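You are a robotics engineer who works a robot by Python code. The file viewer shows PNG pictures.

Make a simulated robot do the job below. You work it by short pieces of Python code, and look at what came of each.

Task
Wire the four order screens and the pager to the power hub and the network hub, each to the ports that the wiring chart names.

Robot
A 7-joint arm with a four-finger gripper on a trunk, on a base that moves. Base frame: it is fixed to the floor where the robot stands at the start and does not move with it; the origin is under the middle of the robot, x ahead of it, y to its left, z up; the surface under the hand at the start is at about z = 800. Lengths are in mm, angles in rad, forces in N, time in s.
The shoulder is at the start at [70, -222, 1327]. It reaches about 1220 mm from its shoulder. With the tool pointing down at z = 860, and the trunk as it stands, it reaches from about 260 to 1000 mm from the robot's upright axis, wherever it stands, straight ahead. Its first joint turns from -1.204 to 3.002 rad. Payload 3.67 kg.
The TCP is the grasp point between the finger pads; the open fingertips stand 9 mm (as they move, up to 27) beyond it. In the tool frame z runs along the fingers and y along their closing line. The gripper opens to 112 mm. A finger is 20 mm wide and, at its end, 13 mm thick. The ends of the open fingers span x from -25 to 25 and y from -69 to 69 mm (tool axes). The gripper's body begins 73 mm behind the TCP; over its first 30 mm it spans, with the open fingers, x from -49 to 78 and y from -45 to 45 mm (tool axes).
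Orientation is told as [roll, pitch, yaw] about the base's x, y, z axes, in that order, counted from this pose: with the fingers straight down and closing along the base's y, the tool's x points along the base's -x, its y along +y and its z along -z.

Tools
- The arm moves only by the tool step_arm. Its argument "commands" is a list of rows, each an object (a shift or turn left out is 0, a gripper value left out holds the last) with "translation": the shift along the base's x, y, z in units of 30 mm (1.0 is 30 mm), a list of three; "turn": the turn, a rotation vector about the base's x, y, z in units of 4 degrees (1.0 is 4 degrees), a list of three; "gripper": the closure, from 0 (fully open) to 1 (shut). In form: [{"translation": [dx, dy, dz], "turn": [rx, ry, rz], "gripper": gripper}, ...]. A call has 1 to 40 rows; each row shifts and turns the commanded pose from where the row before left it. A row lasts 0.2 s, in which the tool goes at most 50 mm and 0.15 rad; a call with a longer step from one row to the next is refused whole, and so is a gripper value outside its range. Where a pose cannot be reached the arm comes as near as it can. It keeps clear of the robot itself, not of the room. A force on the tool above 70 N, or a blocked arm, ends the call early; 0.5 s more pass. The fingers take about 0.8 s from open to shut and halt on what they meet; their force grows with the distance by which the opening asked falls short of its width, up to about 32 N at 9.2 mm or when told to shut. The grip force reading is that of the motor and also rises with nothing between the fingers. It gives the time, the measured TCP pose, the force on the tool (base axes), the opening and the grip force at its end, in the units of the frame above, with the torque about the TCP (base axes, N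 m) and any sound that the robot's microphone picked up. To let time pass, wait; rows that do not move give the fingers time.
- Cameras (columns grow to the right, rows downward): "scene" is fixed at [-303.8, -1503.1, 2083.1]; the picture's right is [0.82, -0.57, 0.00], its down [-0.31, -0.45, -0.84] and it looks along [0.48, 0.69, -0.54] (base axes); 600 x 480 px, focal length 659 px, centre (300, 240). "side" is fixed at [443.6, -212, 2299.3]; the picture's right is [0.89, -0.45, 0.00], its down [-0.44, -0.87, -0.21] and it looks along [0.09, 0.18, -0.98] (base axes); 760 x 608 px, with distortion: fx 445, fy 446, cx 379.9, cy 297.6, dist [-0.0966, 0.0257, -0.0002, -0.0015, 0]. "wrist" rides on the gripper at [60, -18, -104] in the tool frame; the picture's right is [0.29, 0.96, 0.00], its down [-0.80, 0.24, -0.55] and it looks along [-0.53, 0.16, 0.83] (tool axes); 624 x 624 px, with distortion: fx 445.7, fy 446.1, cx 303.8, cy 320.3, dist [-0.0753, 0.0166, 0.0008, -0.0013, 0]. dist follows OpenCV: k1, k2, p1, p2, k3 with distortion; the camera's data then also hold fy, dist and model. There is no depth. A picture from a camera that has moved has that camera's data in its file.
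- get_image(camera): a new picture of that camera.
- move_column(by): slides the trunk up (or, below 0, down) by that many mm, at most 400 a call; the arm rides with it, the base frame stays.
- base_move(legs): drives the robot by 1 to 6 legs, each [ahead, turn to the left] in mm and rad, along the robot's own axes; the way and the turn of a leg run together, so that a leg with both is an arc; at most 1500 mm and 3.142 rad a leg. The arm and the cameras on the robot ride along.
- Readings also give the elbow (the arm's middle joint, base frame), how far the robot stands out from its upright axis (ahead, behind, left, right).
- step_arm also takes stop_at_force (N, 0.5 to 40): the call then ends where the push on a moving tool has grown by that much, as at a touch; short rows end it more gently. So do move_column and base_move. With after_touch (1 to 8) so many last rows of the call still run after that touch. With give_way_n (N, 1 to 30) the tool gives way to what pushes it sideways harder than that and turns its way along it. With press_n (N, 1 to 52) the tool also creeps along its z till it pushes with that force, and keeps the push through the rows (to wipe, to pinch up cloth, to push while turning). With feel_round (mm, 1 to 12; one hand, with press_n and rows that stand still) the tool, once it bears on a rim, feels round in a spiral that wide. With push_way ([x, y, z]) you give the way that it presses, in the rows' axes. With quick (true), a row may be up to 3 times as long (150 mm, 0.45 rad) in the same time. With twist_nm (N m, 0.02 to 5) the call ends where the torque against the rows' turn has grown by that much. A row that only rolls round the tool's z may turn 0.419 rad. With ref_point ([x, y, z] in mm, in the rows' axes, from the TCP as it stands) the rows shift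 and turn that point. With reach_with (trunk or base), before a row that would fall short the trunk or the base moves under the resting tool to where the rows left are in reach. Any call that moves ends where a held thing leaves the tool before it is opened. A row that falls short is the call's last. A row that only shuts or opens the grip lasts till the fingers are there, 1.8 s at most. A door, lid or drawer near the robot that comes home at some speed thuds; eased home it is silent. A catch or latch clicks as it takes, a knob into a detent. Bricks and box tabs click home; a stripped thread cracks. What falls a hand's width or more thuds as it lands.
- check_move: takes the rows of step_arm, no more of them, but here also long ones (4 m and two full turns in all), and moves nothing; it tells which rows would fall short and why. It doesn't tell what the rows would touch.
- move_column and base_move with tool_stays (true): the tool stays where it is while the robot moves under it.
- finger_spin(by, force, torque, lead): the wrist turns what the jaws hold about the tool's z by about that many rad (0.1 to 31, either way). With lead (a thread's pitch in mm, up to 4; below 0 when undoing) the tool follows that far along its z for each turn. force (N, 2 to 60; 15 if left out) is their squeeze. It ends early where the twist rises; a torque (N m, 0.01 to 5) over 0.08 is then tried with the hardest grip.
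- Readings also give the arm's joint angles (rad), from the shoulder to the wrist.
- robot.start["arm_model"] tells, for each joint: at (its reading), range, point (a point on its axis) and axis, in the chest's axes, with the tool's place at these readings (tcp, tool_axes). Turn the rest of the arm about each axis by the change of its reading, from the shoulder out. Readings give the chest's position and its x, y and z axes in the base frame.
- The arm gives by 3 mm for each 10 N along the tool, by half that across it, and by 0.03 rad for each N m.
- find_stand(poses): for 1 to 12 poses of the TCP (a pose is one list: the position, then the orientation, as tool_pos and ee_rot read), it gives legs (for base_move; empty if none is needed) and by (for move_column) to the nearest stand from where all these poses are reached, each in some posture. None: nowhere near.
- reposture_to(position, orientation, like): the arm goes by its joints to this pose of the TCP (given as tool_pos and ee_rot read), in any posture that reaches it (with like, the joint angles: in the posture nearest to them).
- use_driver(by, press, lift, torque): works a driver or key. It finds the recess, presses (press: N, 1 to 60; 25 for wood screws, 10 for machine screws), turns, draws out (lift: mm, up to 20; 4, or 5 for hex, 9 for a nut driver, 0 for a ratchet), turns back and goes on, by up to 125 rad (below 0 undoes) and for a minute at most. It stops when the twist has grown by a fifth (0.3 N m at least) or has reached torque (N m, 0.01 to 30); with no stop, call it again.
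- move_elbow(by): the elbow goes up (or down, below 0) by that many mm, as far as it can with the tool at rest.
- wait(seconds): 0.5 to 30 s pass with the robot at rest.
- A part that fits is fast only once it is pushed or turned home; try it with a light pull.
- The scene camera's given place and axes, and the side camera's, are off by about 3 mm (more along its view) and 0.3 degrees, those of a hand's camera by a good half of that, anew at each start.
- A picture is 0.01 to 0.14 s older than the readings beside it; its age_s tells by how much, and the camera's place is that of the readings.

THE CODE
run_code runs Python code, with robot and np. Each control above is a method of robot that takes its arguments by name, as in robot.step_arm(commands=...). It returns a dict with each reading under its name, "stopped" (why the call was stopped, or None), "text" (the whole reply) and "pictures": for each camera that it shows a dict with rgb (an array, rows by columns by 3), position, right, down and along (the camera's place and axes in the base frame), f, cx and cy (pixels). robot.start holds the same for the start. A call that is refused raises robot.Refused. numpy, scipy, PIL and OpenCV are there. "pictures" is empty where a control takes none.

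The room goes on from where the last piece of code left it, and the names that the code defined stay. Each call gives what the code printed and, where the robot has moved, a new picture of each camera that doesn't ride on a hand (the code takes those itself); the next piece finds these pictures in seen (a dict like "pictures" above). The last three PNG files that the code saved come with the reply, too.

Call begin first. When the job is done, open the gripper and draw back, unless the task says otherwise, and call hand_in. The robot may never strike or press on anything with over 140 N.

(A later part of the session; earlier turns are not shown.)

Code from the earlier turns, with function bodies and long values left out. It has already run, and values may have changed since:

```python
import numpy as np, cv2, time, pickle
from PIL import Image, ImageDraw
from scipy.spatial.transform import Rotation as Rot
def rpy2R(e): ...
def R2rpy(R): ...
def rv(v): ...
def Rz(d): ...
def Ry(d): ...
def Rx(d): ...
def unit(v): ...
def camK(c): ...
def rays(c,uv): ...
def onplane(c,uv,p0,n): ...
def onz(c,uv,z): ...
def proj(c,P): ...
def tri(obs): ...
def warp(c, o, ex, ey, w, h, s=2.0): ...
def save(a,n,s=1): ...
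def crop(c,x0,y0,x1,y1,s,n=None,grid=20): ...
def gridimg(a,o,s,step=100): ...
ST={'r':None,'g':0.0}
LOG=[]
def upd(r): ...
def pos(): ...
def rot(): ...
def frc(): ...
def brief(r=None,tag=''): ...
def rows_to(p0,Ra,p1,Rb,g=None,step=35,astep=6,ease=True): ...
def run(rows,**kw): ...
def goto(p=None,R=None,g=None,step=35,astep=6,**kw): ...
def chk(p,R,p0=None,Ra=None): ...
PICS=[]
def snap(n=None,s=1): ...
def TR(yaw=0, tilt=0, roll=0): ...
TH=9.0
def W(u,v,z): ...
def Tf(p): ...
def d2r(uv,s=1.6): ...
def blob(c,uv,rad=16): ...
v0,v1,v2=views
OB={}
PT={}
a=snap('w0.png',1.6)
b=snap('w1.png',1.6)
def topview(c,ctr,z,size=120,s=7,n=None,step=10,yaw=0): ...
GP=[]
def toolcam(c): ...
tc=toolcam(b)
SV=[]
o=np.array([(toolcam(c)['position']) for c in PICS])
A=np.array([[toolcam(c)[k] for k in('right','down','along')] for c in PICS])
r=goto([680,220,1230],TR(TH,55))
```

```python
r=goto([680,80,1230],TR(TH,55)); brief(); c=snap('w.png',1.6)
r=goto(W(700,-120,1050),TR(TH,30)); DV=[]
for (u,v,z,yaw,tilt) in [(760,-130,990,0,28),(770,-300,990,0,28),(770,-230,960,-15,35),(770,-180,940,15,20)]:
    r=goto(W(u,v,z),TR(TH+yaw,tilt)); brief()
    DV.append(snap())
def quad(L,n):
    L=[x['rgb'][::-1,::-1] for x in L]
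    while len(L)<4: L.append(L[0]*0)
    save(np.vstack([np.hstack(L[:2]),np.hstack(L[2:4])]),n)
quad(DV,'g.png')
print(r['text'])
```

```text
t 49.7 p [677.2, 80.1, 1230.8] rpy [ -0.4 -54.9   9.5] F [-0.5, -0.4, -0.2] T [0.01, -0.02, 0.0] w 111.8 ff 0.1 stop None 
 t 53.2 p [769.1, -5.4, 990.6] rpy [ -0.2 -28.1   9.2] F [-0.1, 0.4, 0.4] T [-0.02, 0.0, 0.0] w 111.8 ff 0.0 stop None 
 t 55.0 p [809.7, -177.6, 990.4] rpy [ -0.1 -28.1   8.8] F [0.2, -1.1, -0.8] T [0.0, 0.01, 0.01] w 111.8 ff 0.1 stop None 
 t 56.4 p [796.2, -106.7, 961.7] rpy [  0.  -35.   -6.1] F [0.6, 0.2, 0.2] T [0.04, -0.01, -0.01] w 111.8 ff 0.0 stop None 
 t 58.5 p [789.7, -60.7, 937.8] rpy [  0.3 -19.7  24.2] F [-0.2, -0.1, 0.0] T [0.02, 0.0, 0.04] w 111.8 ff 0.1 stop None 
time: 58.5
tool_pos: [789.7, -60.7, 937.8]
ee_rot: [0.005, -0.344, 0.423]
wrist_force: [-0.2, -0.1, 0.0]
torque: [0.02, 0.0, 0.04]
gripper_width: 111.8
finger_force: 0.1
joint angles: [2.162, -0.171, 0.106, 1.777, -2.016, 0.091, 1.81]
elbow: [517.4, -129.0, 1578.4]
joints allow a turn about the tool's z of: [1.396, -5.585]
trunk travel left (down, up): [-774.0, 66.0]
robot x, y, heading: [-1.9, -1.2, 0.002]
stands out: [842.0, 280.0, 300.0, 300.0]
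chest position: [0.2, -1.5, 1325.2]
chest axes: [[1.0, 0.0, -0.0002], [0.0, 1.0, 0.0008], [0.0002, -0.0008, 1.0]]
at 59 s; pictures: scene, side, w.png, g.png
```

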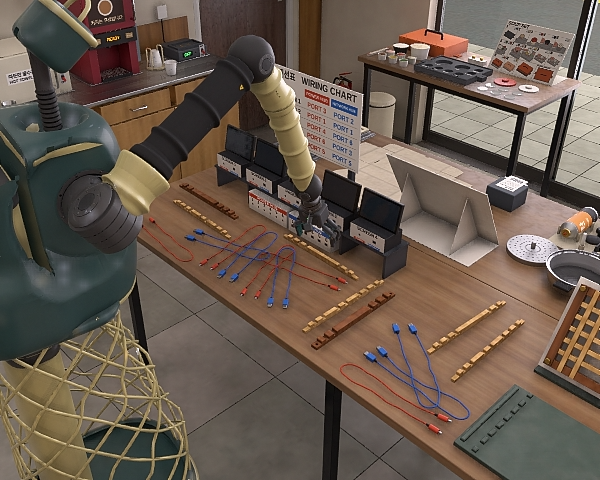

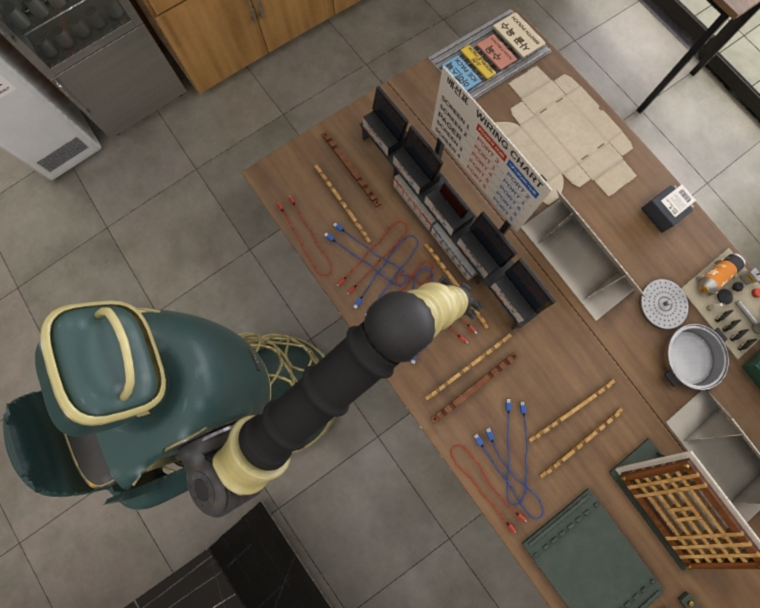

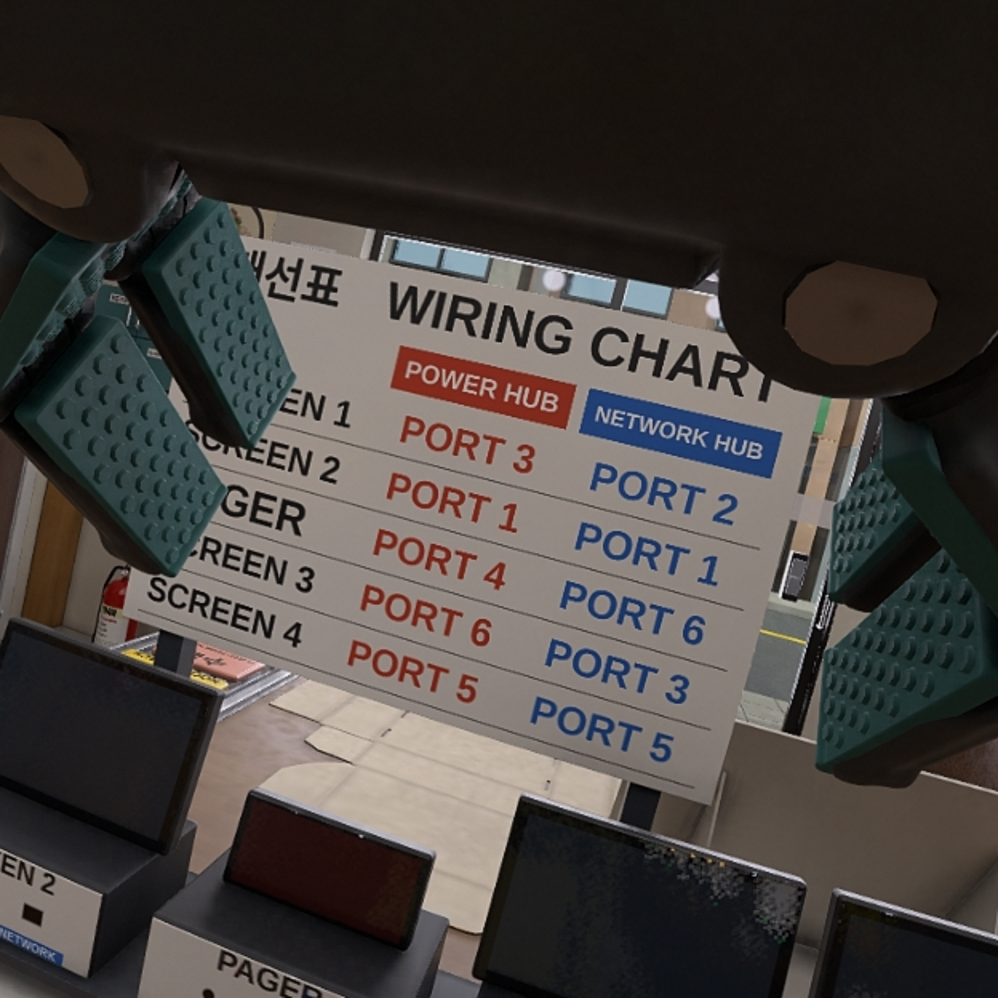

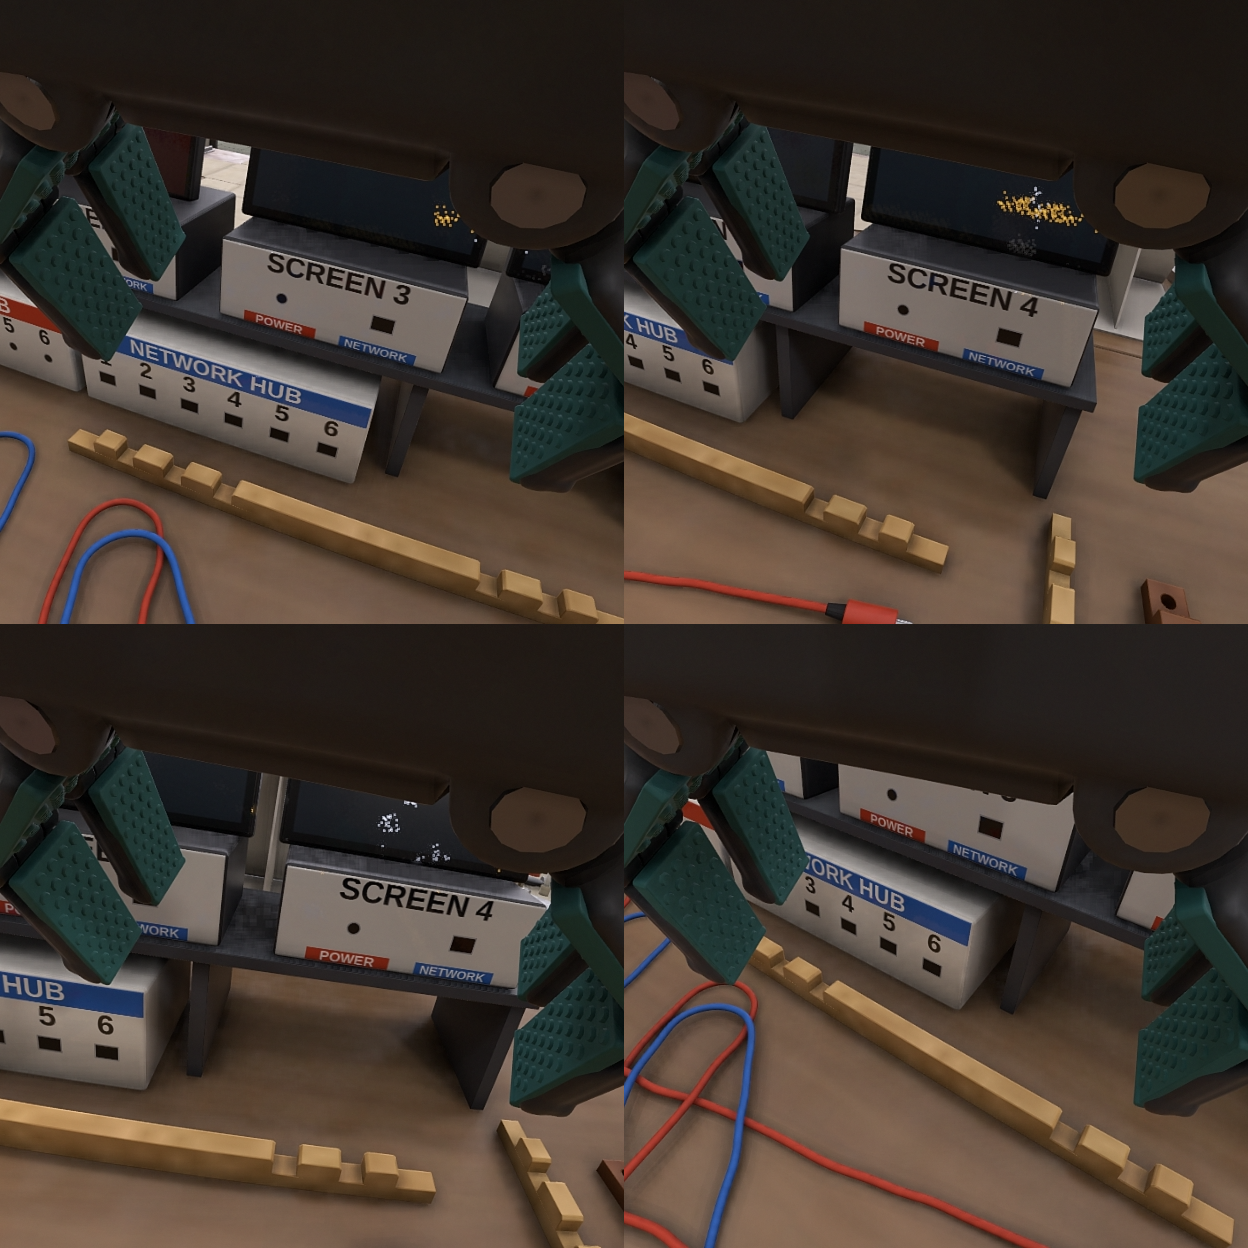

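```python
from scipy.optimize import least_squares
extra={0:{'S3p':(282,298),'S3n':(382,325),'N1':(107,378),'N2':(147,392),'N3':(189,406),'N4':(233,420),'N5':(279,435),'N6':(327,449),'P6':(48,358),'P5':(13,346)},
1:{'S4p':(903-624,309),'S4n':(1009-624,338),'N6':(711-624,388),'N5':(672-624,375)},
2:{'S4p':(353,928-624),'S4n':(462,944-624),'N6':(106,1052-624),'N5':(49,1043-624)},
3:{'S3p':(892-624,794-624),'S3n':(990-624,827-624),'N3':(812-624,908-624),'N4':(848-624,926-624),'N5':(888-624,946-624),'N6':(932-624,968-624)}}
for i,d in extra.items():
    for k,uv in d.items():
        OB.setdefault(k,[]).append((DV[i],blob(DV[i],d2r(uv,1))[0]))
OB['S2p']=[(v0,blob(v0,d2r((409,270)))[0])]
for k in OB:
    if len(OB[k])>1:
        X,e=tri(OB[k]); PT[k]=X; print(k,Tf(X),e)
def corr(c,m,dn=None):
    # m: mount correction in camera axes (shift 3, rot 3)
    K,d,R,p=camK(c); U,_,Vt=np.linalg.svd(R); R=U@Vt
    m=np.array(m)+(0 if dn is None else dn)
    e=dict(c); e['position']=p+m[:3]@R; R2=rv(m[3:6]).T@R
    e['right'],e['down'],e['along']=R2
    return e
ids=sorted({c['id'] for l in OB.values() for c,_ in l}); keys=[k for k in OB if len(OB[k])>1]
def res(x):
    m=x[:6]; N=x[6:6+6*len(ids)].reshape(-1,6); P=x[6+6*len(ids):].reshape(-1,3)
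    cs={i:corr(PICS[i],m,N[j]) for j,i in enumerate(ids)}
    out=[m/np.array([1.8]*3+[.003]*3),(N/np.array([.4]*3+[.001]*3)).ravel()]
    for k,p in zip(keys,P):
        for c,uv in OB[k]: out.append((proj(cs[c['id']],p)[0]-uv)/0.25)
    return np.concatenate(out)
x0=np.r_[np.zeros(6+6*len(ids)),np.array([PT[k] for k in keys]).ravel()]
s=least_squares(res,x0,x_scale='jac'); print(s.cost,len(s.fun),s.x[:3],s.x[3:6]*1000)
cov=np.linalg.inv(s.jac.T@s.jac); print(np.sqrt(np.diag(cov))[:6]*[1,1,1,1000,1000,1000])
print(s.x[6:6+6*len(ids)].reshape(-1,6)*[1,1,1,1000,1000,1000])
for k,p in zip(keys,s.x[6+6*len(ids):].reshape(-1,3)): print(k,Tf(p))
```

```text
P1 [871.45 267.81 826.09] [0.09 0.09]
P2 [870.5  233.44 827.15] [0.45 0.7  0.38]
P3 [870.34 199.52 826.96] [0.39 0.67 0.37]
P4 [870.23 165.57 826.77] [0.34 0.65 0.38]
P5 [871.34 131.7  825.57] [0.46 0.76 0.48 0.47 0.62]
P6 [870.97  97.52 825.64] [0.41 0.65 0.47 0.5  0.65]
N1 [871.12  43.48 825.21] [0.52 0.45 0.63 0.49]
N2 [870.79   9.3  825.24] [0.48 0.37 0.63 0.46]
N3 [869.47 -24.76 826.25] [0.53 0.64 0.77 0.79]
N4 [869.26 -58.7  826.17] [0.52 0.66 0.77 0.82]
N5 [869.04 -92.53 826.57] [0.87 0.99 0.76 0.71 1.46 0.4 ]
PGp [890.31 102.22 919.3 ] [0.83 0.55 0.29]
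PGn [889.92  38.06 918.76] [0.12 0.12]
S2n [890.69 218.23 919.95] [0.43 0.68 0.36]
S3p [886.54 -79.43 921.12] [0.22 0.22]
S3n [ 886.51 -142.52  920.92] [0.3 0.3]
N6 [ 869.09 -126.63  826.9 ] [0.56 0.65 1.02 0.14]
S4p [ 890.43 -257.99  919.08] [0.56 0.56]
S4n [ 889.96 -322.68  918.98] [0.53 0.53]
11.130502996799297 180 [-0.65  0.69  0.21] [-1.68  0.58 -2.48]
[1.35 1.57 1.1  2.14 1.6  1.1 ]
[[-0.05  0.16 -0.08 -0.32  0.01 -0.53]
 [ 0.03  0.1   0.   -0.24  0.05  0.43]
 [-0.09 -0.43  0.29  0.73 -0.26 -0.49]
 [-0.15  0.45 -0.28 -0.84 -0.19  0.45]
 [ 0.44  0.26 -0.3  -0.11  1.03 -0.03]
 [ 0.23  0.25 -0.13 -0.33  0.65 -0.02]
 [-0.34 -0.43  0.19  0.61 -0.8  -0.15]
 [-0.11 -0.31  0.32  0.32 -0.43  0.07]]
P1 [872.32 267.69 827.08]
P2 [872.12 233.59 827.19]
P3 [871.88 199.51 827.18]
P4 [871.75 165.44 827.13]
P5 [871.53 131.38 827.15]
P6 [871.3   97.31 827.22]
N1 [871.05  43.2  827.25]
N2 [870.89   9.17 827.26]
N3 [870.5  -24.84 827.41]
N4 [870.32 -58.79 827.41]
N5 [870.1  -92.72 827.45]
PGp [891.23 102.13 920.38]
PGn [890.93  38.04 920.34]
S2n [892.11 218.46 920.41]
S3p [889.52 -78.09 920.65]
S3n [ 889.4  -141.9   920.64]
N6 [ 870.31 -126.66  827.1 ]
S4p [ 889.2  -258.43  920.89]
S4n [ 888.9  -322.6   920.89]
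at 59 s; pictures: none, as the robot has not moved
```

```python
MOUNT=s.x[:6].copy()
PB={k:p for k,p in zip(keys,s.x[6+6*len(ids):].reshape(-1,3))}
TH=8.67
for k,p in PB.items(): print(k,Tf(p))
lib3=r'''
OFF=np.array([61.0,-19.0,-104.9])
CA=np.array([[0.2885, 0.9575, -0.0005], [-0.7969, 0.2398, -0.5544], [-0.5307, 0.1603, 0.8322]])
U_,_,V_=np.linalg.svd(CA); CA=U_@V_
def tool_of(c):
    R=np.array([c['right'],c['down'],c['along']]).T@CA
    U,_,V=np.linalg.svd(R); R=U@V
    return c['position']-R@OFF,R
def snap(n=None,s=1.6):
    c=dict(robot.get_image(camera='wrist')['pictures']['wrist'])
    c['tp0']=np.array(ST['r']['tool_pos']); c['tR0']=rpy2R(ST['r']['ee_rot'])
    c['tp'],c['tR']=tool_of(c); c['w']=ST['r']['gripper_width']; c['id']=len(PICS)
    c['raw']={k:c[k] for k in('position','right','down','along')}
    c=corr(c,MOUNT); PICS.append(c)
    if n: save(c['rgb'][::-1,::-1].copy(),n,s)
    return c
EST={'t':None}
def est():
    if EST['t']!=id(ST['r']):
        c=robot.get_image(camera='wrist')['pictures']['wrist']
        p,R=tool_of(c); EST.update(t=id(ST['r']),p=0.85*p+0.15*np.array(ST['r']['tool_pos']),R=R,keep=ST['r'])
    return EST['p'].copy(),EST['R'].copy()
def pos(): return est()[0]
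def rot(): return est()[1]
def where(tag=''):
    p,R=est(); r=ST['r']
    e=np.degrees(R2rpy(Rz(-TH)@R))
    extra=[l for l in r['text'].split('\n') if any(w in l for w in('sound','heard','click','thud','microphone'))]
    print(tag,'t',r['time'],'uvz',Tf(p).round(1),'rpy',e.round(1),'F',Tf(r['wrist_force']).round(1),'T',Tf(r['torque']).round(2),'w',r['gripper_width'],'ff',r['finger_force'],'j',np.round(r['joint angles'],2).tolist(),extra or '')
'''
open('lib3.py','w').write(lib3); exec(lib3)
r=goto(W(700,-150,1000),TR(TH,0)); where()
r=goto(W(640,60,1080),TR(TH,0)); where()
r=upd(robot.base_move(legs=[[0,np.radians(45)]],tool_stays=True)); print(r['text']); where()
```

```text
P1 [870.76 272.71 827.08]
P2 [870.76 238.61 827.19]
P3 [870.72 204.52 827.18]
P4 [870.79 170.46 827.13]
P5 [870.76 136.4  827.15]
P6 [870.72 102.33 827.22]
N1 [870.79  48.22 827.25]
N2 [870.82  14.18 827.26]
N3 [870.63 -19.83 827.41]
N4 [870.65 -53.77 827.41]
N5 [870.62 -87.7  827.45]
PGp [890.63 107.26 920.38]
PGn [890.69  43.17 920.34]
S2n [890.84 223.6  920.41]
S3p [889.96 -72.96 920.65]
S3n [ 890.21 -136.77  920.64]
N6 [ 871.03 -121.64  827.1 ]
S4p [ 890.68 -253.31  920.89]
S4n [ 890.75 -317.48  920.89]
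 t 61.2 uvz [ 720.7 -156.9  983.2] rpy [ 0.5 -5.7  4.1] F [-0.5  0.3 -0.6] T [ 0.03 -0.01  0.  ] w 111.8 ff 0.1 j [2.28, -0.32, 0.06, 1.81, -2.69, 0.37, 2.8] 
 t 62.5 uvz [ 711.7 -135.9  991.8] rpy [ 0.4 -5.1  3.7] F [ 0.3 -0.1 -0.4] T [-0.03  0.02  0.02] w 111.8 ff 0.1 j [2.3, -0.32, 0.11, 1.82, -2.79, 0.38, 2.92] 
time: 69.8
tool_pos: [723.3, -40.1, 991.0]
ee_rot: [0.007, -0.091, 0.2]
wrist_force: [-0.5, -0.5, 0.0]
torque: [0.0, 0.0, 0.01]
gripper_width: 111.8
finger_force: 0.0
joint angles: [2.482, 0.407, -0.499, 2.208, -2.791, 0.091, 2.728]
elbow: [583.8, -50.8, 1677.6]
trunk travel left (down, up): [-775.0, 65.0]
robot x, y, heading: [0.2, -0.4, 0.769]
stands out: [551.0, 280.0, 300.0, 606.0]
chest position: [0.3, 0.5, 1327.3]
chest axes: [[0.7198, 0.6942, 0.0], [-0.6942, 0.7198, 0.0004], [0.0003, -0.0003, 1.0]]
 t 69.8 uvz [ 708.8 -148.2  991. ] rpy [ 0.3 -5.2  2.8] F [-0.6 -0.4  0. ] T [0.   0.   0.01] w 111.8 ff 0.0 j [2.48, 0.41, -0.5, 2.21, -2.79, 0.09, 2.73]
at 70 s; pictures: scene, side
```

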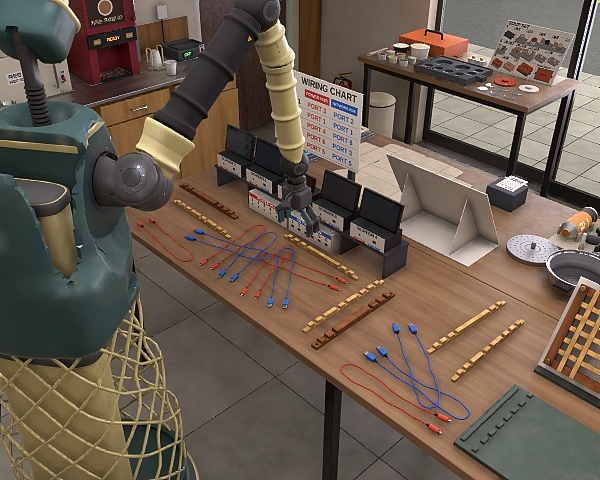

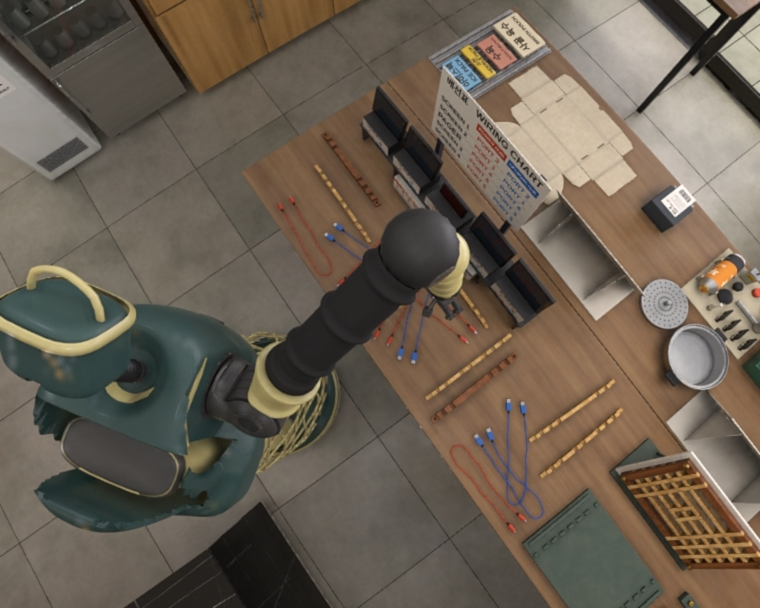

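```python
print(LOG[-2]['text'][-700:])
lib4=r'''
AM=robot.start['arm_model']; Q0=np.array(AM['at']); QR=np.array(AM['range']); AP=np.array(AM['point']); AX=np.array(AM['axis']); AX=AX/np.linalg.norm(AX,axis=1,keepdims=True)
def chest(dz=0):
    r=ST['r']; return np.array(r['chest position'])+[0,0,dz], np.array(r['chest axes']).T
def fk(q,ch=None):
    cp,cR=ch or chest()
    R=np.eye(3); t=np.zeros(3); pts=[]
    for i in range(7):
        pts.append(cp+cR@(R@AP[i]+t))
        Ri=rv(AX[i]*(q[i]-Q0[i])); t=t+R@(AP[i]-Ri@AP[i]); R=R@Ri
    return cp+cR@(R@np.array(AM['tcp'])+t), cR@R@np.array(AM['tool_axes']).T, np.array(pts)
def ik(p,R,q0,ch=None,qref=None,w=1.0):
    qref=q0 if qref is None else qref
    def f(q):
        a,b,_=fk(q,ch); return np.r_[a-p,300*Rot.from_matrix(b@R.T).as_rotvec(),w*(q-qref)]
    s=least_squares(f,np.clip(q0,QR[:,0]+.06,QR[:,1]-.06),bounds=(QR[:,0]+.05,QR[:,1]-.05))
    return s.x,np.linalg.norm(s.fun[:6])
def qnow(): return np.array(ST['r']['joint angles'])
'''
open('lib4.py','w').write(lib4); exec(lib4)
print(fk(qnow())[0],pos())
ch=chest(-200)
for name,p,yaw in [('mid',W(640,60,1000),0),('P1',W(830,272,848),0),('S1p',W(850,467,941),0),('S4n',W(850,-317,941),0),('near',W(540,80,830),190),('near0',W(540,80,830),0),('near2',W(560,-200,830),215),('left',W(510,470,830),90),('farred',W(490,-870,830),-90)]:
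    q,e=ik(p,TR(TH+yaw),np.array([2.0,.6,.3,1.8,-.8,-.9,.5-np.radians(yaw)*.8]),ch)
    print(name,q,round(e,1),fk(q,ch)[2][3])
```

```text
time: 62.5
tool_pos: [724.0, -27.2, 991.6]
ee_rot: [0.007, -0.088, 0.215]
wrist_force: [0.3, -0.1, -0.4]
torque: [-0.03, 0.02, 0.02]
gripper_width: 111.8
finger_force: 0.1
joint angles: [2.302, -0.321, 0.108, 1.82, -2.789, 0.375, 2.92]
elbow: [462.8, -54.2, 1625.4]
out of reach, approached as far as the arm can: row 2 (row 2: the arm would meet the robot's body; short by 8.0 mm and 0.0 rad)
joints allow a turn about the tool's z of: [0.0, -5.934]
trunk travel left (down, up): [-774.0, 66.0]
robot x, y, heading: [-1.9, -1.2, 0.002]
stands out: [768.0, 280.0, 300.0, 307.0]
chest position: [0.4, -1.0, 1324.9]
chest axes: [[1.0, -0.0001, -0.0004], [0.0001, 1.0, 0.0004], [0.0004, -0.0004, 1.0]]
[722.96 -39.27 992.66] [723.04 -39.69 991.03]
mid [ 2.84  0.42  0.01  2.23 -0.66 -0.7   1.03] 0.0 [ 476.87 -141.56 1570.54]
P1 [ 2.19  0.34  0.32  1.55 -0.66 -0.79  1.03] 0.0 [ 620.52   67.62 1385.7 ]
S1p [ 2.05  0.12  0.49  1.06 -0.54 -1.13  1.01] 0.0 [ 576.29  186.35 1340.11]
S4n [ 2.92  0.75 -0.61  1.77 -0.63 -0.8   0.23] 0.0 [ 541.56 -301.17 1475.95]
near [ 2.43  0.66  0.3   2.42 -1.52 -0.69 -1.4 ] 0.0 [ 635.51 -128.26 1419.57]
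near0 [ 2.51  0.08 -0.03  2.42 -0.44 -0.1   0.98] 0.0 [ 472.78   92.23 1525.56]
near2 [ 2.81  0.59 -0.65  2.46 -1.26 -0.24 -2.7 ] 13.3 [ 535.93 -215.67 1515.43]
left [ 2.25 -0.11  0.53  1.76 -0.6  -0.62 -0.02] 0.0 [ 453.38  237.93 1424.61]
farred [ 2.92  0.96 -1.61  1.63  2.81  0.45 -2.24] 134.0 [ 556.44 -391.23 1389.6 ]
at 70 s; pictures: none, as the robot has not moved
```

```python
lib5=r'''
def issues(r): return [l for l in r['text'].split('\n') if ':' in l and not any(l.startswith(k) for k in('time:','tool_pos','ee_rot','wrist_force','torque:','gripper_width','finger_force','joint angles','elbow:','joints allow','trunk travel','robot x','stands out','chest '))] + [l for l in r['text'].split('\n') if ':' not in l and l.strip()]
class Halt(Exception): pass
def run(rows,ok=False,**kw):
    for i in range(0,len(rows),40):
        r=upd(robot.step_arm(commands=rows[i:i+40],**kw))
        I=issues(r)
        if I: print('  >>',I)
        if r['stopped'] or 'out of reach' in r['text']:
            if ok: break
            raise Halt(str(I))
    return r
'''
open('lib5.py','w').write(lib5); exec(lib5)
p=np.array([640,0,1130.]); R=TR(30)
q,e=ik(p,R,np.array([2.3,.7,.0,2.0,-.8,-.8,.8])); print(q,e,fk(q)[2][3])
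r=upd(robot.reposture_to(position=p.tolist(),orientation=R2rpy(R).tolist(),like=q.tolist())); where(); print(issues(r))
h=r['robot x, y, heading'][2]
r=upd(robot.base_move(legs=[[0,np.radians(87.4)-h],[204,0],[0,np.radians(TH-87.4)]])); print(r['text']); where()
```

```text
[ 2.92  0.51 -0.36  2.36 -0.83 -0.52  0.51] 0.008873036450812319 [ 483.68 -208.52 1756.29]
 t 73.6 uvz [ 632.8  -95.7 1129.4] rpy [-0.3 -0.1 21.4] F [-0.1 -0.2  0. ] T [0.01 0.03 0.03] w 111.8 ff 0.0 j [2.91, 0.49, -0.36, 2.36, -0.82, -0.51, 0.5] 
[]
time: 80.7
tool_pos: [539.1, -148.9, 1130.8]
ee_rot: [0.001, 0.0, -0.064]
wrist_force: [-0.1, 0.0, 0.0]
torque: [0.03, 0.02, 0.0]
gripper_width: 111.8
finger_force: 0.1
joint angles: [2.915, 0.499, -0.361, 2.36, -0.812, -0.511, 0.492]
elbow: [293.2, -232.4, 1755.1]
trunk travel left (down, up): [-775.0, 65.0]
robot x, y, heading: [6.0, 203.8, 0.18]
stands out: [525.0, 280.0, 300.0, 569.0]
chest position: [5.8, 206.0, 1327.7]
chest axes: [[0.9838, 0.1795, -0.0004], [-0.1795, 0.9838, 0.0004], [0.0005, -0.0003, 1.0]]
 t 80.7 uvz [ 511.  -228.1 1129.4] rpy [  0.1   0.1 -12.4] F [-0.1  0.   0. ] T [0.03 0.02 0.  ] w 111.8 ff 0.1 j [2.92, 0.5, -0.36, 2.36, -0.81, -0.51, 0.49]
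at 81 s; pictures: scene, side
```

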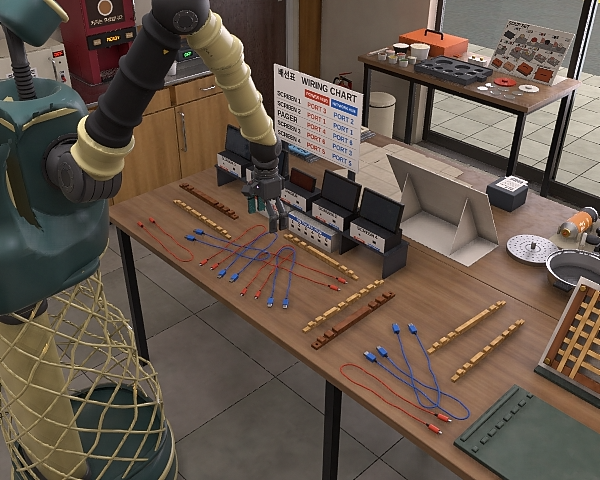

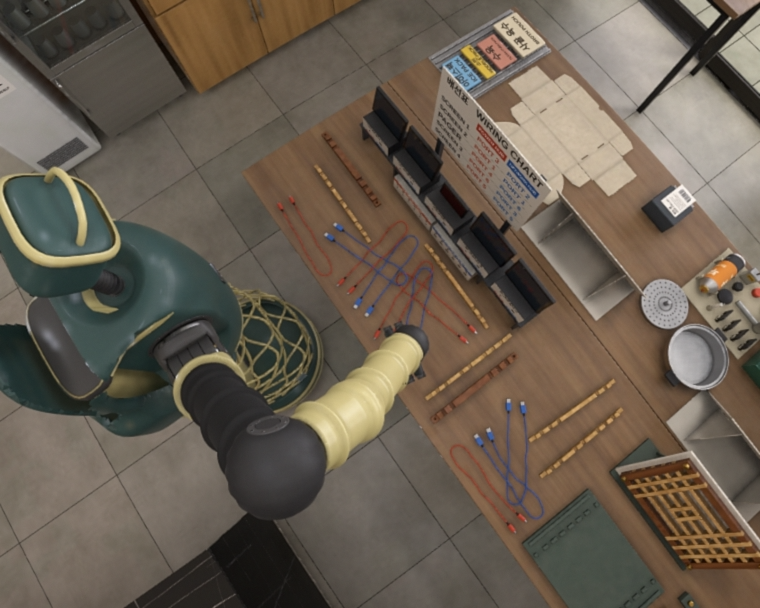

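```python
r=goto(W(640,60,1170),TR(TH)); where()
r=upd(robot.move_column(by=-170)); where(); print(issues(r))
r=upd(robot.move_elbow(by=-150)); where(); print(issues(r),r['elbow'])
DV=[]
for (u,v,z,yaw,tilt) in [(750,430,990,0,25),(760,340,970,10,25),(740,210,940,0,22)]:
    r=goto(W(u,v,z),TR(TH+yaw,tilt)); where()
    DV.append(snap())
quad(DV,'g.png')
PORT={}
for k in range(6):
    PORT['P%d'%(k+1)]=np.array([870.75,75.3+27.1+34.05*(5-k),827.2]); PORT['N%d'%(k+1)]=np.array([870.75,75.3-27.1-34.0*k,827.25])
for n,j in (('S1',2),('S2',1),('PG',0),('S3',-1),('S4',-2)):
    PORT[n+'p']=np.array([890.7,75.2+180.2*j+32,920.4]); PORT[n+'n']=np.array([890.7,75.2+180.2*j-32,920.4])
for c in DV:
    for k,p in PORT.items():
        uv=proj(c,W(*p))[0]
        if 130<uv[0]<430 and 100<uv[1]<440:
            b_,ar=blob(c,uv)
            if b_ is not None: print(c['id'],k,(Tf(onplane(c,b_,W(*p),W(1,0,0))[0])-p).round(2),round(ar))
```

```text
t 83.6 uvz [ 639.1   62.1 1171.2] rpy [ 0.1 -0.2 -0.1] F [-0.6 -0.5  0. ] T [ 0.02 -0.   -0.02] w 111.8 ff 0.1 j [2.66, 0.22, 0.28, 2.17, -0.57, -0.62, 0.67] 
 t 86.3 uvz [ 639.7   62.2 1000.6] rpy [ 0.  -0.4 -0. ] F [-0.3  1.2  0.7] T [ 0.01 -0.01 -0.01] w 111.8 ff 0.1 j [2.66, 0.22, 0.28, 2.17, -0.58, -0.62, 0.68] 
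[]
 t 88.3 uvz [ 639.5   62.  1000.5] rpy [-0.  -0.4 -0. ] F [ 0.1 -0.  -0.5] T [-0.01  0.01  0.01] w 111.8 ff 0.0 j [2.4, 0.66, 0.71, 2.17, -1.14, -1.03, 1.14] 
[] [471.2, -238.3, 1452.4]
 t 91.5 uvz [750.6 430.1 987.7] rpy [  0.1 -24.7  -0. ] F [0.9 0.4 0.1] T [ 0.02 -0.02 -0.02] w 111.8 ff 0.1 j [2.27, -0.08, 0.87, 1.73, -1.36, -0.85, 1.66] 
 t 93.0 uvz [759.4 338.4 970.3] rpy [  0.3 -25.   10. ] F [ 0.2 -0.5  0.8] T [0.03 0.02 0.  ] w 111.8 ff 0.0 j [2.28, 0.09, 0.79, 1.88, -1.5, -0.72, 1.52] 
 t 94.6 uvz [740.3 210.9 942.3] rpy [ -0.2 -22.2   0.2] F [-0.4  0.2 -1.1] T [-0.01 -0.02  0.  ] w 111.8 ff 0.0 j [2.32, 0.22, 0.66, 2.04, -1.57, -0.7, 1.66] 
25 S1p [ 0.   -0.03 -2.15] 81
25 S1n [ 0.   -0.42 -1.98] 292
26 P1 [ 0.    0.16 -0.9 ] 74
26 S1p [ 0.    0.56 -1.33] 61
26 S1n [ 0.    0.26 -1.19] 267
27 P1 [ 0.   -0.53  1.56] 58
27 P2 [-0.   -0.4   1.64] 61
27 P3 [ 0.   -0.21  1.6 ] 65
27 P4 [ 0.   -0.11  1.59] 67
27 P5 [0.   0.09 1.57] 71
27 S2n [ 0.   -0.23  1.13] 339
at 95 s; pictures: scene, side, g.png
```

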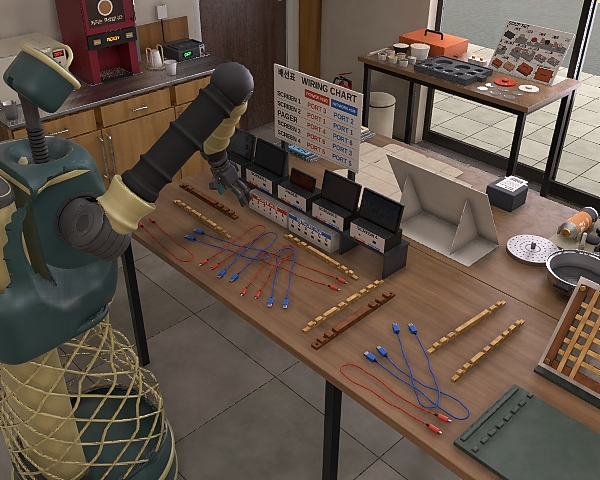

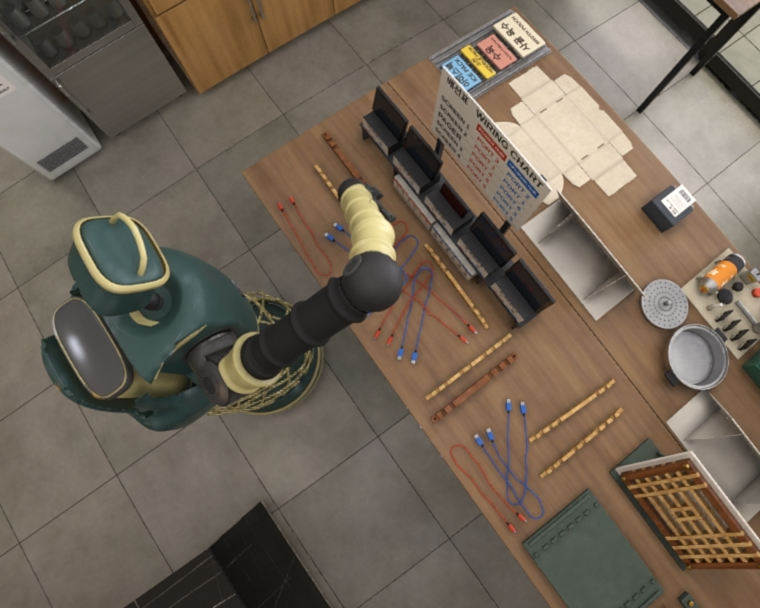

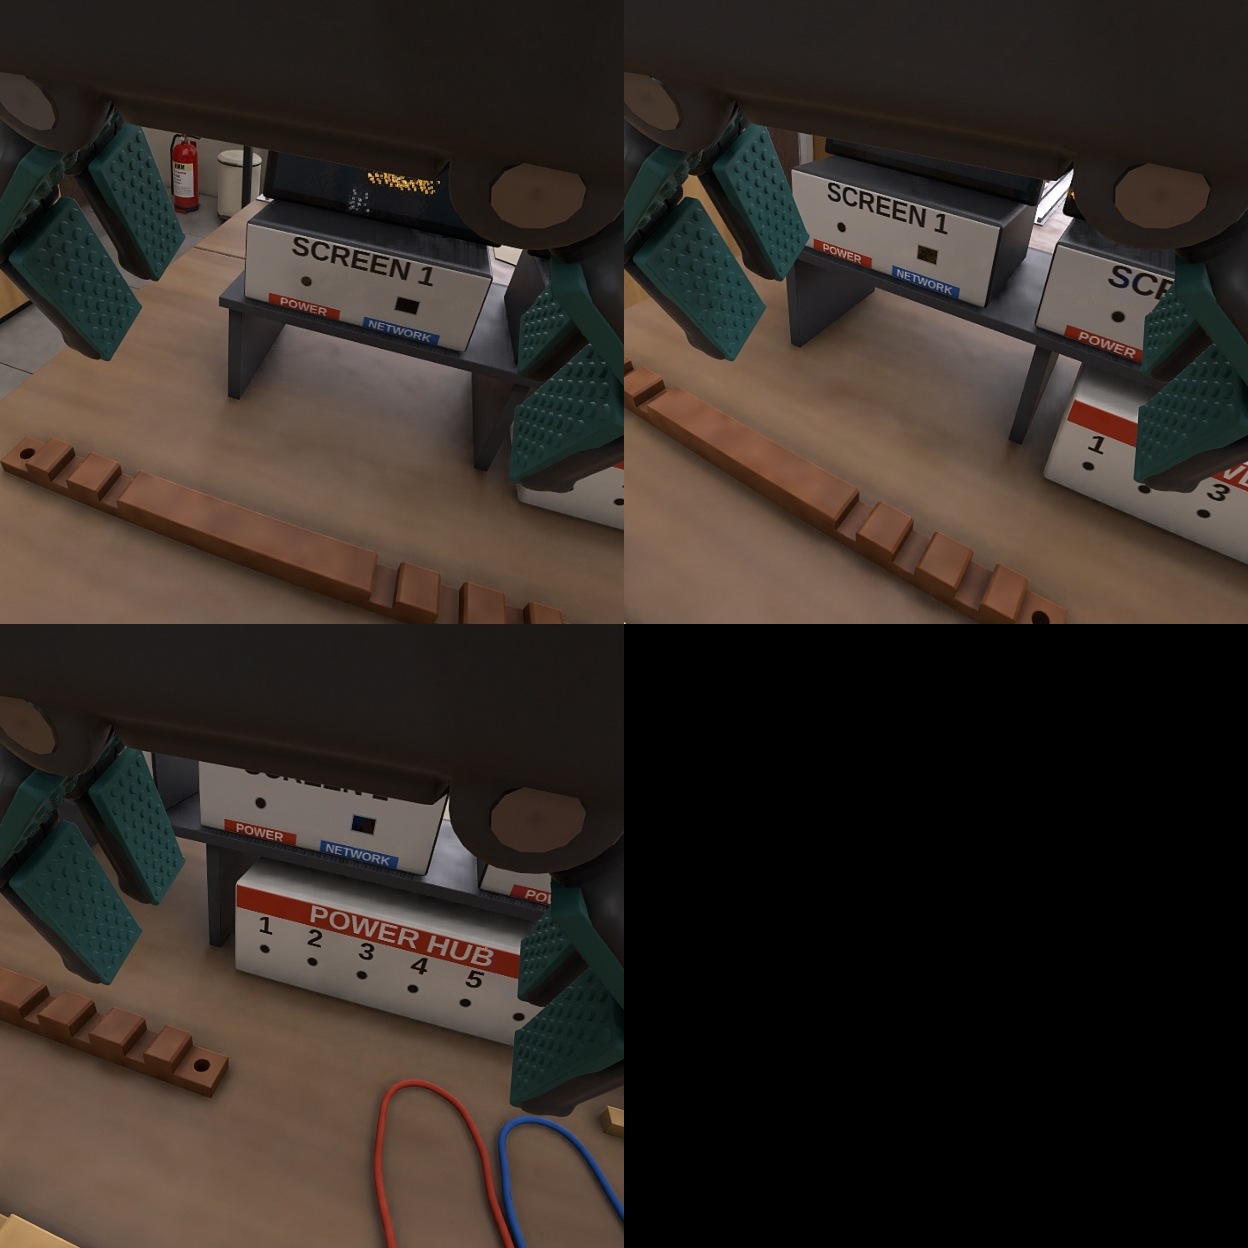

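```python
def faceview(c,p,w=60,h=40,s=12,n=None,step=5):
    p=np.asarray(p,float); o=W(p[0],p[1]+w/2,p[2]+h/2)
    im=Image.fromarray(warp(c,o,W(0,-1,0),[0,0,-1],w,h,s)); d=ImageDraw.Draw(im)
    for k in range(0,w+1,step): d.line([k*s,0,k*s,10],fill=(255,255,0)); d.text((k*s+2,10),'%g'%(w/2-k),fill=(255,255,0))
    for k in range(0,h+1,step): d.line([0,k*s,10,k*s],fill=(255,255,0)); d.text((12,k*s-5),'%g'%(h/2-k),fill=(255,255,0))
    if n: im.save(n)
    return im
def C(i): return PICS[i] if 'raw' in PICS[i] else corr(PICS[i],MOUNT)
faceview(C(v2['id']),[870.75,70,847],140,100,9,'a.png',10)
faceview(C(v1['id']),[890.7,85,920],120,80,10,'b.png',10)
# side geometry
A=DV[0];B=DV[1]
for nm,ua,ub in [('devTR',(492,281),(999-624,226)),('devTL',(245,221),(791-624,169)),('screenBL',(263,194),(826-624,149)),('legfoot',(235,399),(795-624,347)),('legfootR',(482,470),(1015-624,442))]:
    X,e=tri([(A,d2r(ua,1)),(B,d2r(ub,1))]); print(nm,Tf(X),e)
# screen top corners from the chart pictures
A=PICS[[c['id'] for c in PICS if abs(c['tp'][2]-1230)<5][0]];B=PICS[[c['id'] for c in PICS if abs(c['tp'][2]-1230)<5][1]]
for nm,ua,ub in [('S2 TR',(408,779),(224,690)),('S2 BR',(362,966),(172,852)),('PG TL',(450,891),(250,790)),('S3 TL',(760,892),(520,796)),('chart BL',(270,690),(124,618)),('chartBR',(950,890),(711,803))]:
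    X,e=tri([(A,d2r(ua)),(B,d2r(ub))]); print(nm,Tf(X),e)
```

```text
devTR [886.05 361.55 950.47] [1.1 1.1]
devTL [893.65 511.64 947.78] [0.13 0.13]
screenBL [936.86 516.77 952.1 ] [0.66 0.66]
legfoot [886.55 512.11 801.17] [0. 0.]
legfootR [886.87 320.04 802.48] [0.44 0.44]
S2 TR [ 963.96  173.48 1052.18] [0.18 0.18]
S2 BR [931.54 168.05 959.91] [0.5 0.5]
PG TL [ 946.83  133.74 1006.73] [1.08 1.08]
S3 TL [ 961.51  -22.85 1050.48] [0.86 0.86]
chart BL [1001.12  282.09 1060.5 ] [0.39 0.39]
chartBR [1000.58 -133.91 1063.33] [0.2 0.2]
at 95 s; pictures: a.png, b.png
```

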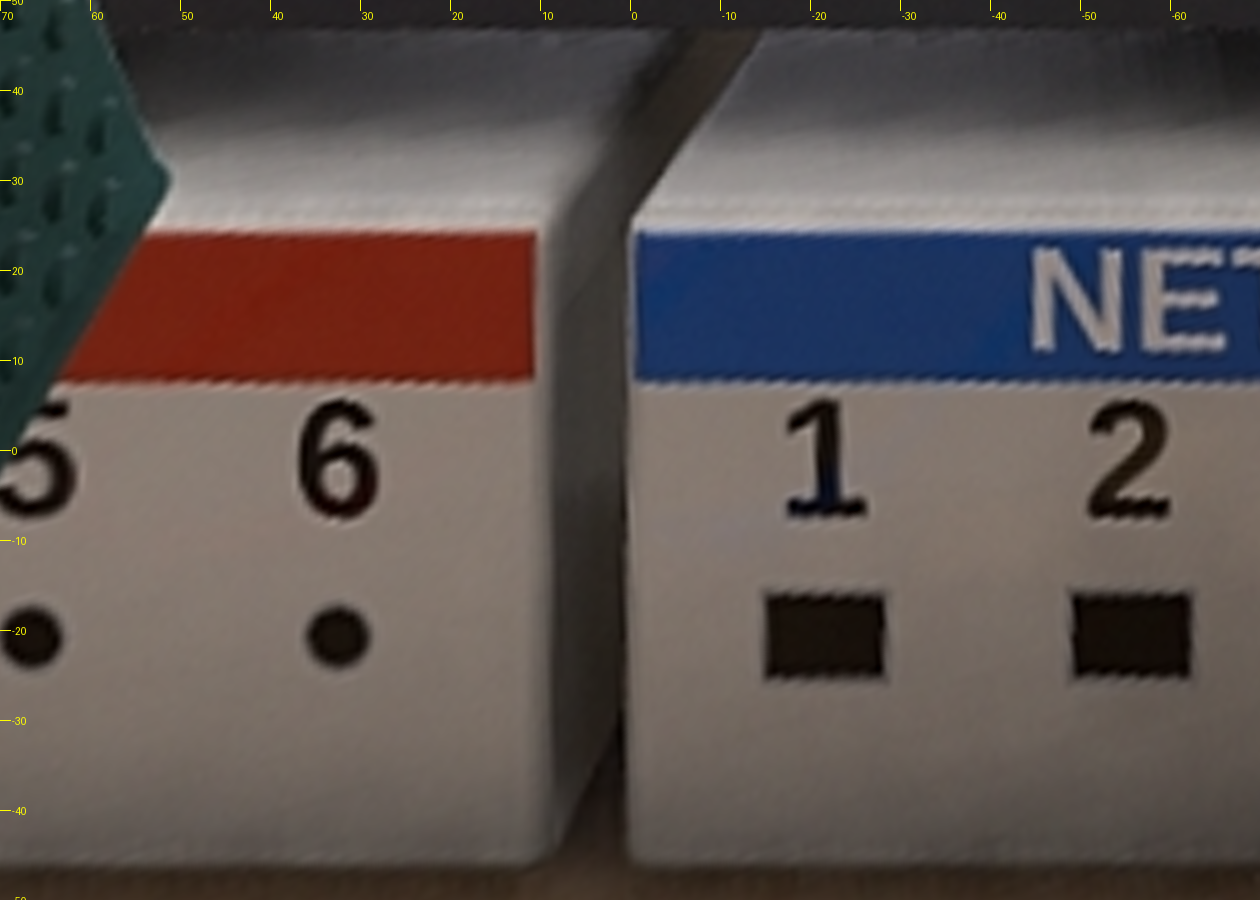

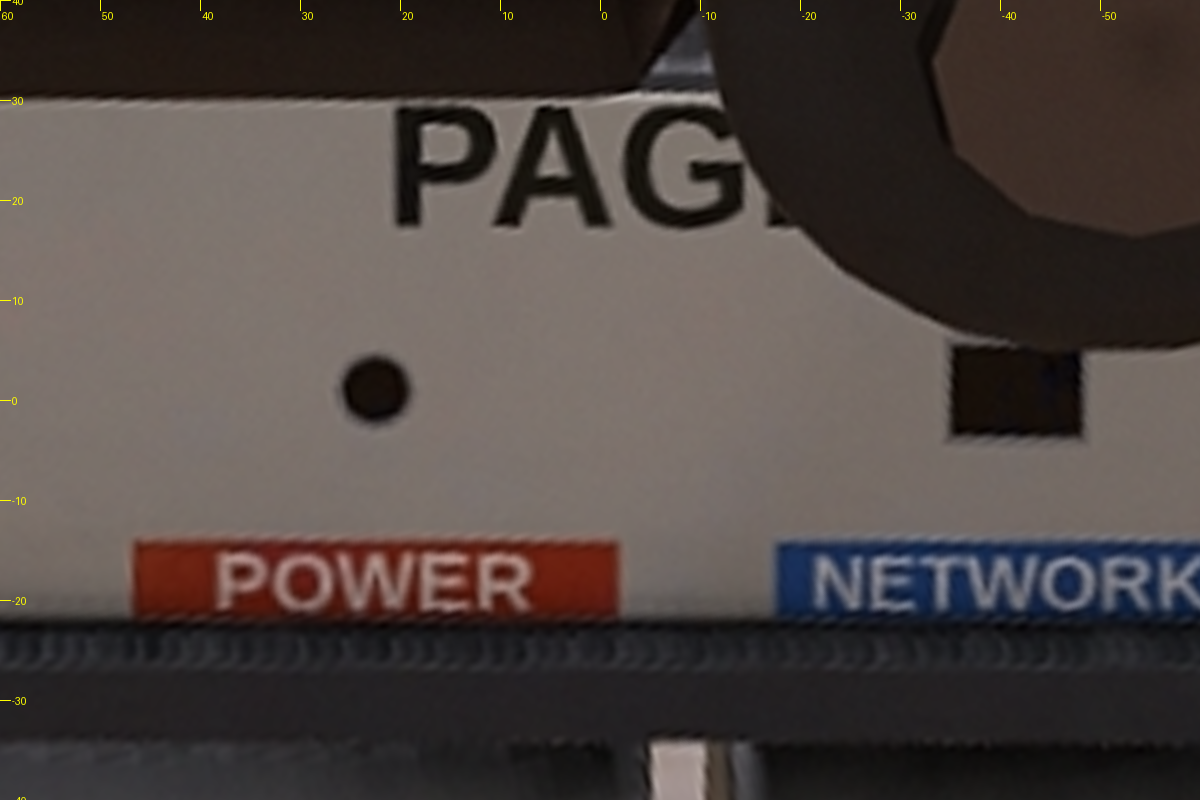

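```python
lib6=r'''
ZT=800.5
DIM={'r':dict(L=25.,w=11.5,h=11.5,nl=9.,nw=4.6,nh=4.6),'b':dict(L=25.,w=15.,h=12.,nl=10.,nw=11.,nh=7.5)}
def solid(kind,x0,x1,w,h):
    if kind=='r':
        a=np.linspace(0,2*np.pi,32,endpoint=False); s=np.c_[w/2*np.cos(a),h/2*np.sin(a)]
    else:
        b=0.5; s=np.array([[w/2,h/2-b],[w/2-b,h/2],[-w/2+b,h/2],[-w/2,h/2-b],[-w/2,-h/2+b],[-w/2+b,-h/2],[w/2-b,-h/2],[w/2,-h/2+b]])
    return np.r_[np.c_[np.full(len(s),x0),s],np.c_[np.full(len(s),x1),s]]
def body(kind,D=None):
    D=D or DIM[kind]; return solid(kind,-D['L']/2,D['L']/2,D['w'],D['h'])
def nose(kind,D=None):
    D=D or DIM[kind]; return solid(kind,D['L']/2,D['L']/2+D['nl'],D['nw'],D['nh'])
def cscore(c,kind):
    a=c['rgb'].astype(np.float32)
    if kind=='r': return (a[...,0]-1.0*a[...,1])/(a[...,0]+a[...,1]+12)-0.33
    return (a[...,2]-0.5*a[...,0]-0.5*a[...,1])/(a[...,2]+0.5*a[...,0]+0.5*a[...,1]+12)-0.19
def cmask(c,kind,S=3):
    s=cv2.resize(cv2.GaussianBlur(cscore(c,kind),(0,0),0.5),None,fx=S,fy=S,interpolation=cv2.INTER_LINEAR)
    return (s>0).astype(np.uint8)
def body_contour(c,kind,P,S=3):
    m=cmask(c,kind,S); uv=proj(c,P)[0]; sc=c['f']/((np.asarray(P)-c['position'])@c['along'])
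    k=int(6.0*sc*S)|1
    core=cv2.morphologyEx(m,cv2.MORPH_OPEN,cv2.getStructuringElement(cv2.MORPH_ELLIPSE,(k,k)))
    n,lab,st,ce=cv2.connectedComponentsWithStats(core)
    if n<2: return None
    d=np.linalg.norm((ce[1:]+.5)/S-.5-uv,axis=1); j=d.argmin()+1
    k2=int(2.5*sc*S)|1
    mm=cv2.dilate((lab==j).astype(np.uint8),cv2.getStructuringElement(cv2.MORPH_ELLIPSE,(k2,k2)))&m
    cs,_=cv2.findContours(mm,cv2.RETR_EXTERNAL,cv2.CHAIN_APPROX_NONE); ct=max(cs,key=len)
    H=cv2.convexHull(ct).astype(np.float32); ct=ct[:,0,:].astype(float)
    keep=np.array([cv2.pointPolygonTest(H,(float(x),float(y)),True)<S*1.0 for x,y in ct])
    ct=ct[keep][::3]
    return (ct+.5)/S-.5
def hull_sd(Hp,pts):
    H=Hp[cv2.convexHull(Hp.astype(np.float32),returnPoints=False)[:,0]]
    e=np.roll(H,-1,0)-H; l=np.linalg.norm(e,axis=1); ok=l>1e-6; H=H[ok]; e=e[ok]/l[ok,None]
    n=np.c_[e[:,1],-e[:,0]]; n*=np.sign(np.sum((H-H.mean(0))*n,1))[:,None]
    return np.max(np.einsum('pej,ej->pe',pts[:,None,:]-H[None],n),axis=1)
def PR(yaw,pitch=0,roll=0): return Rz(yaw)@Ry(-pitch)@Rx(roll)
def fit_table(cs,kind,xy,yaw,z=None,roll=0,free=False):
    D=DIM[kind]; z0=ZT+(D['h'] if abs(roll)<45 else D['w'])/2 if z is None else z
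    cts=[body_contour(c,kind,[xy[0],xy[1],z0]) for c in cs]; B=body(kind)
    xy=onz(cs[0],cts[0].mean(0),z0)[0][:2]
    def f(x):
        P=B@PR(x[2],x[4],x[5]).T+[x[0],x[1],x[3]]
        pri=[(x[3]-z0)/(3 if free else .05),x[4]/(10 if free else .02),(x[5]-roll)/(20 if (free and kind=='b') else .02)]
        return np.r_[np.concatenate([(hull_sd(proj(c,P),ct)+0.17)*np.sqrt(30/len(ct)) for c,ct in zip(cs,cts)]),pri]
    s=least_squares(f,[xy[0],xy[1],yaw,z0,0,roll],loss='soft_l1',f_scale=0.5,diff_step=None,x_scale=[1,1,3,1,3,3])
    x=s.x; return np.array([x[0],x[1],x[3]]),x[2],x[4],x[5],np.sqrt(np.mean(s.fun[:-3]**2)*len(cts[0])/30)
def overlay(c,kind,p,R,half=70,s=6,n=None,extra=(),ctr=None):
    uv=proj(c,p if ctr is None else ctr)[0]; x0,y0=int(uv[0])-half,int(uv[1])-half
    a=np.array(Image.fromarray(c['rgb']).crop((x0,y0,x0+2*half,y0+2*half)).resize((2*half*s,2*half*s),Image.BICUBIC))
    a=(255*(a/255.)**0.75).astype(np.uint8)
    def T(P): return (((proj(c,P)-[x0,y0]+.5)*s-.5)).astype(np.float32)
    if R is not None:
        for M,col in((body(kind),(0,255,0)),(nose(kind),(255,255,0))):
            H=cv2.convexHull(T(M@R.T+p)); cv2.polylines(a,[(H*16).astype(np.int32)],True,col,1,cv2.LINE_AA,4)
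    for P in extra: cv2.polylines(a,[(T(P)*16).astype(np.int32)],True,(255,0,255),1,cv2.LINE_AA,4)
    a=a[::-1,::-1].copy()
    if n: save(a,n)
    return a
'''
open('lib6.py','w').write(lib6); exec(lib6)
ia=[c['id'] for c in PICS if np.linalg.norm(c['tp']-[560,70,880])<6][0]; ca,cb,cg,ct=C(ia),C(ia+1),C(ia+2),C(ia+6)
def fitdim(kind,items):
    cts=[[body_contour(c,kind,[xy[0],xy[1],806]) for c in cs] for cs,xy,yaw in items]
    def f(x):
        D=dict(L=x[0],w=x[1],h=x[2] if kind=='b' else x[1]); B=body(kind,D); out=[]
        for j,(cs,xy,yaw) in enumerate(items):
            a=x[3+3*j:6+3*j]; P=B@PR(a[2]).T+[a[0],a[1],ZT+D['h']/2]
            for c,ct_ in zip(cs,cts[j]):
                d=hull_sd(proj(c,P),ct_)+.17; out.append(d)
        return np.concatenate(out)
    s=least_squares(f,np.r_[25,14,12,np.concatenate([[xy[0],xy[1],yaw] for _,xy,yaw in items])],loss='soft_l1',f_scale=.5); print(kind,s.x,np.std(s.fun)); return s.x
def xy_(c,uv): return onz(c,d2r(uv),807)[0][:2]
ib=[([cb],xy_(cb,(567,650)),228),([cb],xy_(cb,(732,588)),232),([ca],xy_(ca,(365,757)),205),([ca],xy_(ca,(560,755)),205),([ct],xy_(ct,(250,590)),232)]
ir=[([cb],xy_(cb,(200,648)),212),([cb],xy_(cb,(369,615)),212),([ca],xy_(ca,(204,682)),195),([ca],xy_(ca,(47,673)),195)]
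xb=fitdim('b',ib); xr=fitdim('r',ir)
DIM['b'].update(L=xb[0],w=xb[1],h=xb[2]); DIM['r'].update(L=xr[0],w=xr[1],h=xr[1])
ims=[]
for kind,x,it,js in(('b',xb,ib,(0,4)),('r',xr,ir,(1,2))):
    for j in js:
        a_=x[3+3*j:6+3*j]; ims.append(overlay(it[j][0][0],kind,np.array([a_[0],a_[1],ZT+DIM[kind]['h']/2]),PR(a_[2]),90,4))
save(np.vstack([np.hstack(ims[:2]),np.hstack(ims[2:])]),'a.png')
```

```text
b [  25.68   15.79    9.69  560.88 -124.45  228.91  595.55 -157.01  229.89  510.51   90.86  211.75  532.39   47.7   209.01  596.19 -157.12  230.05] 0.7552348653090241
r [ 25.73  12.49  26.14 518.62 -35.09 216.51 546.59 -72.61 218.28 508.59 138.44 200.98 490.   180.1  200.18] 0.3541177963914642
at 95 s; pictures: a.png
```

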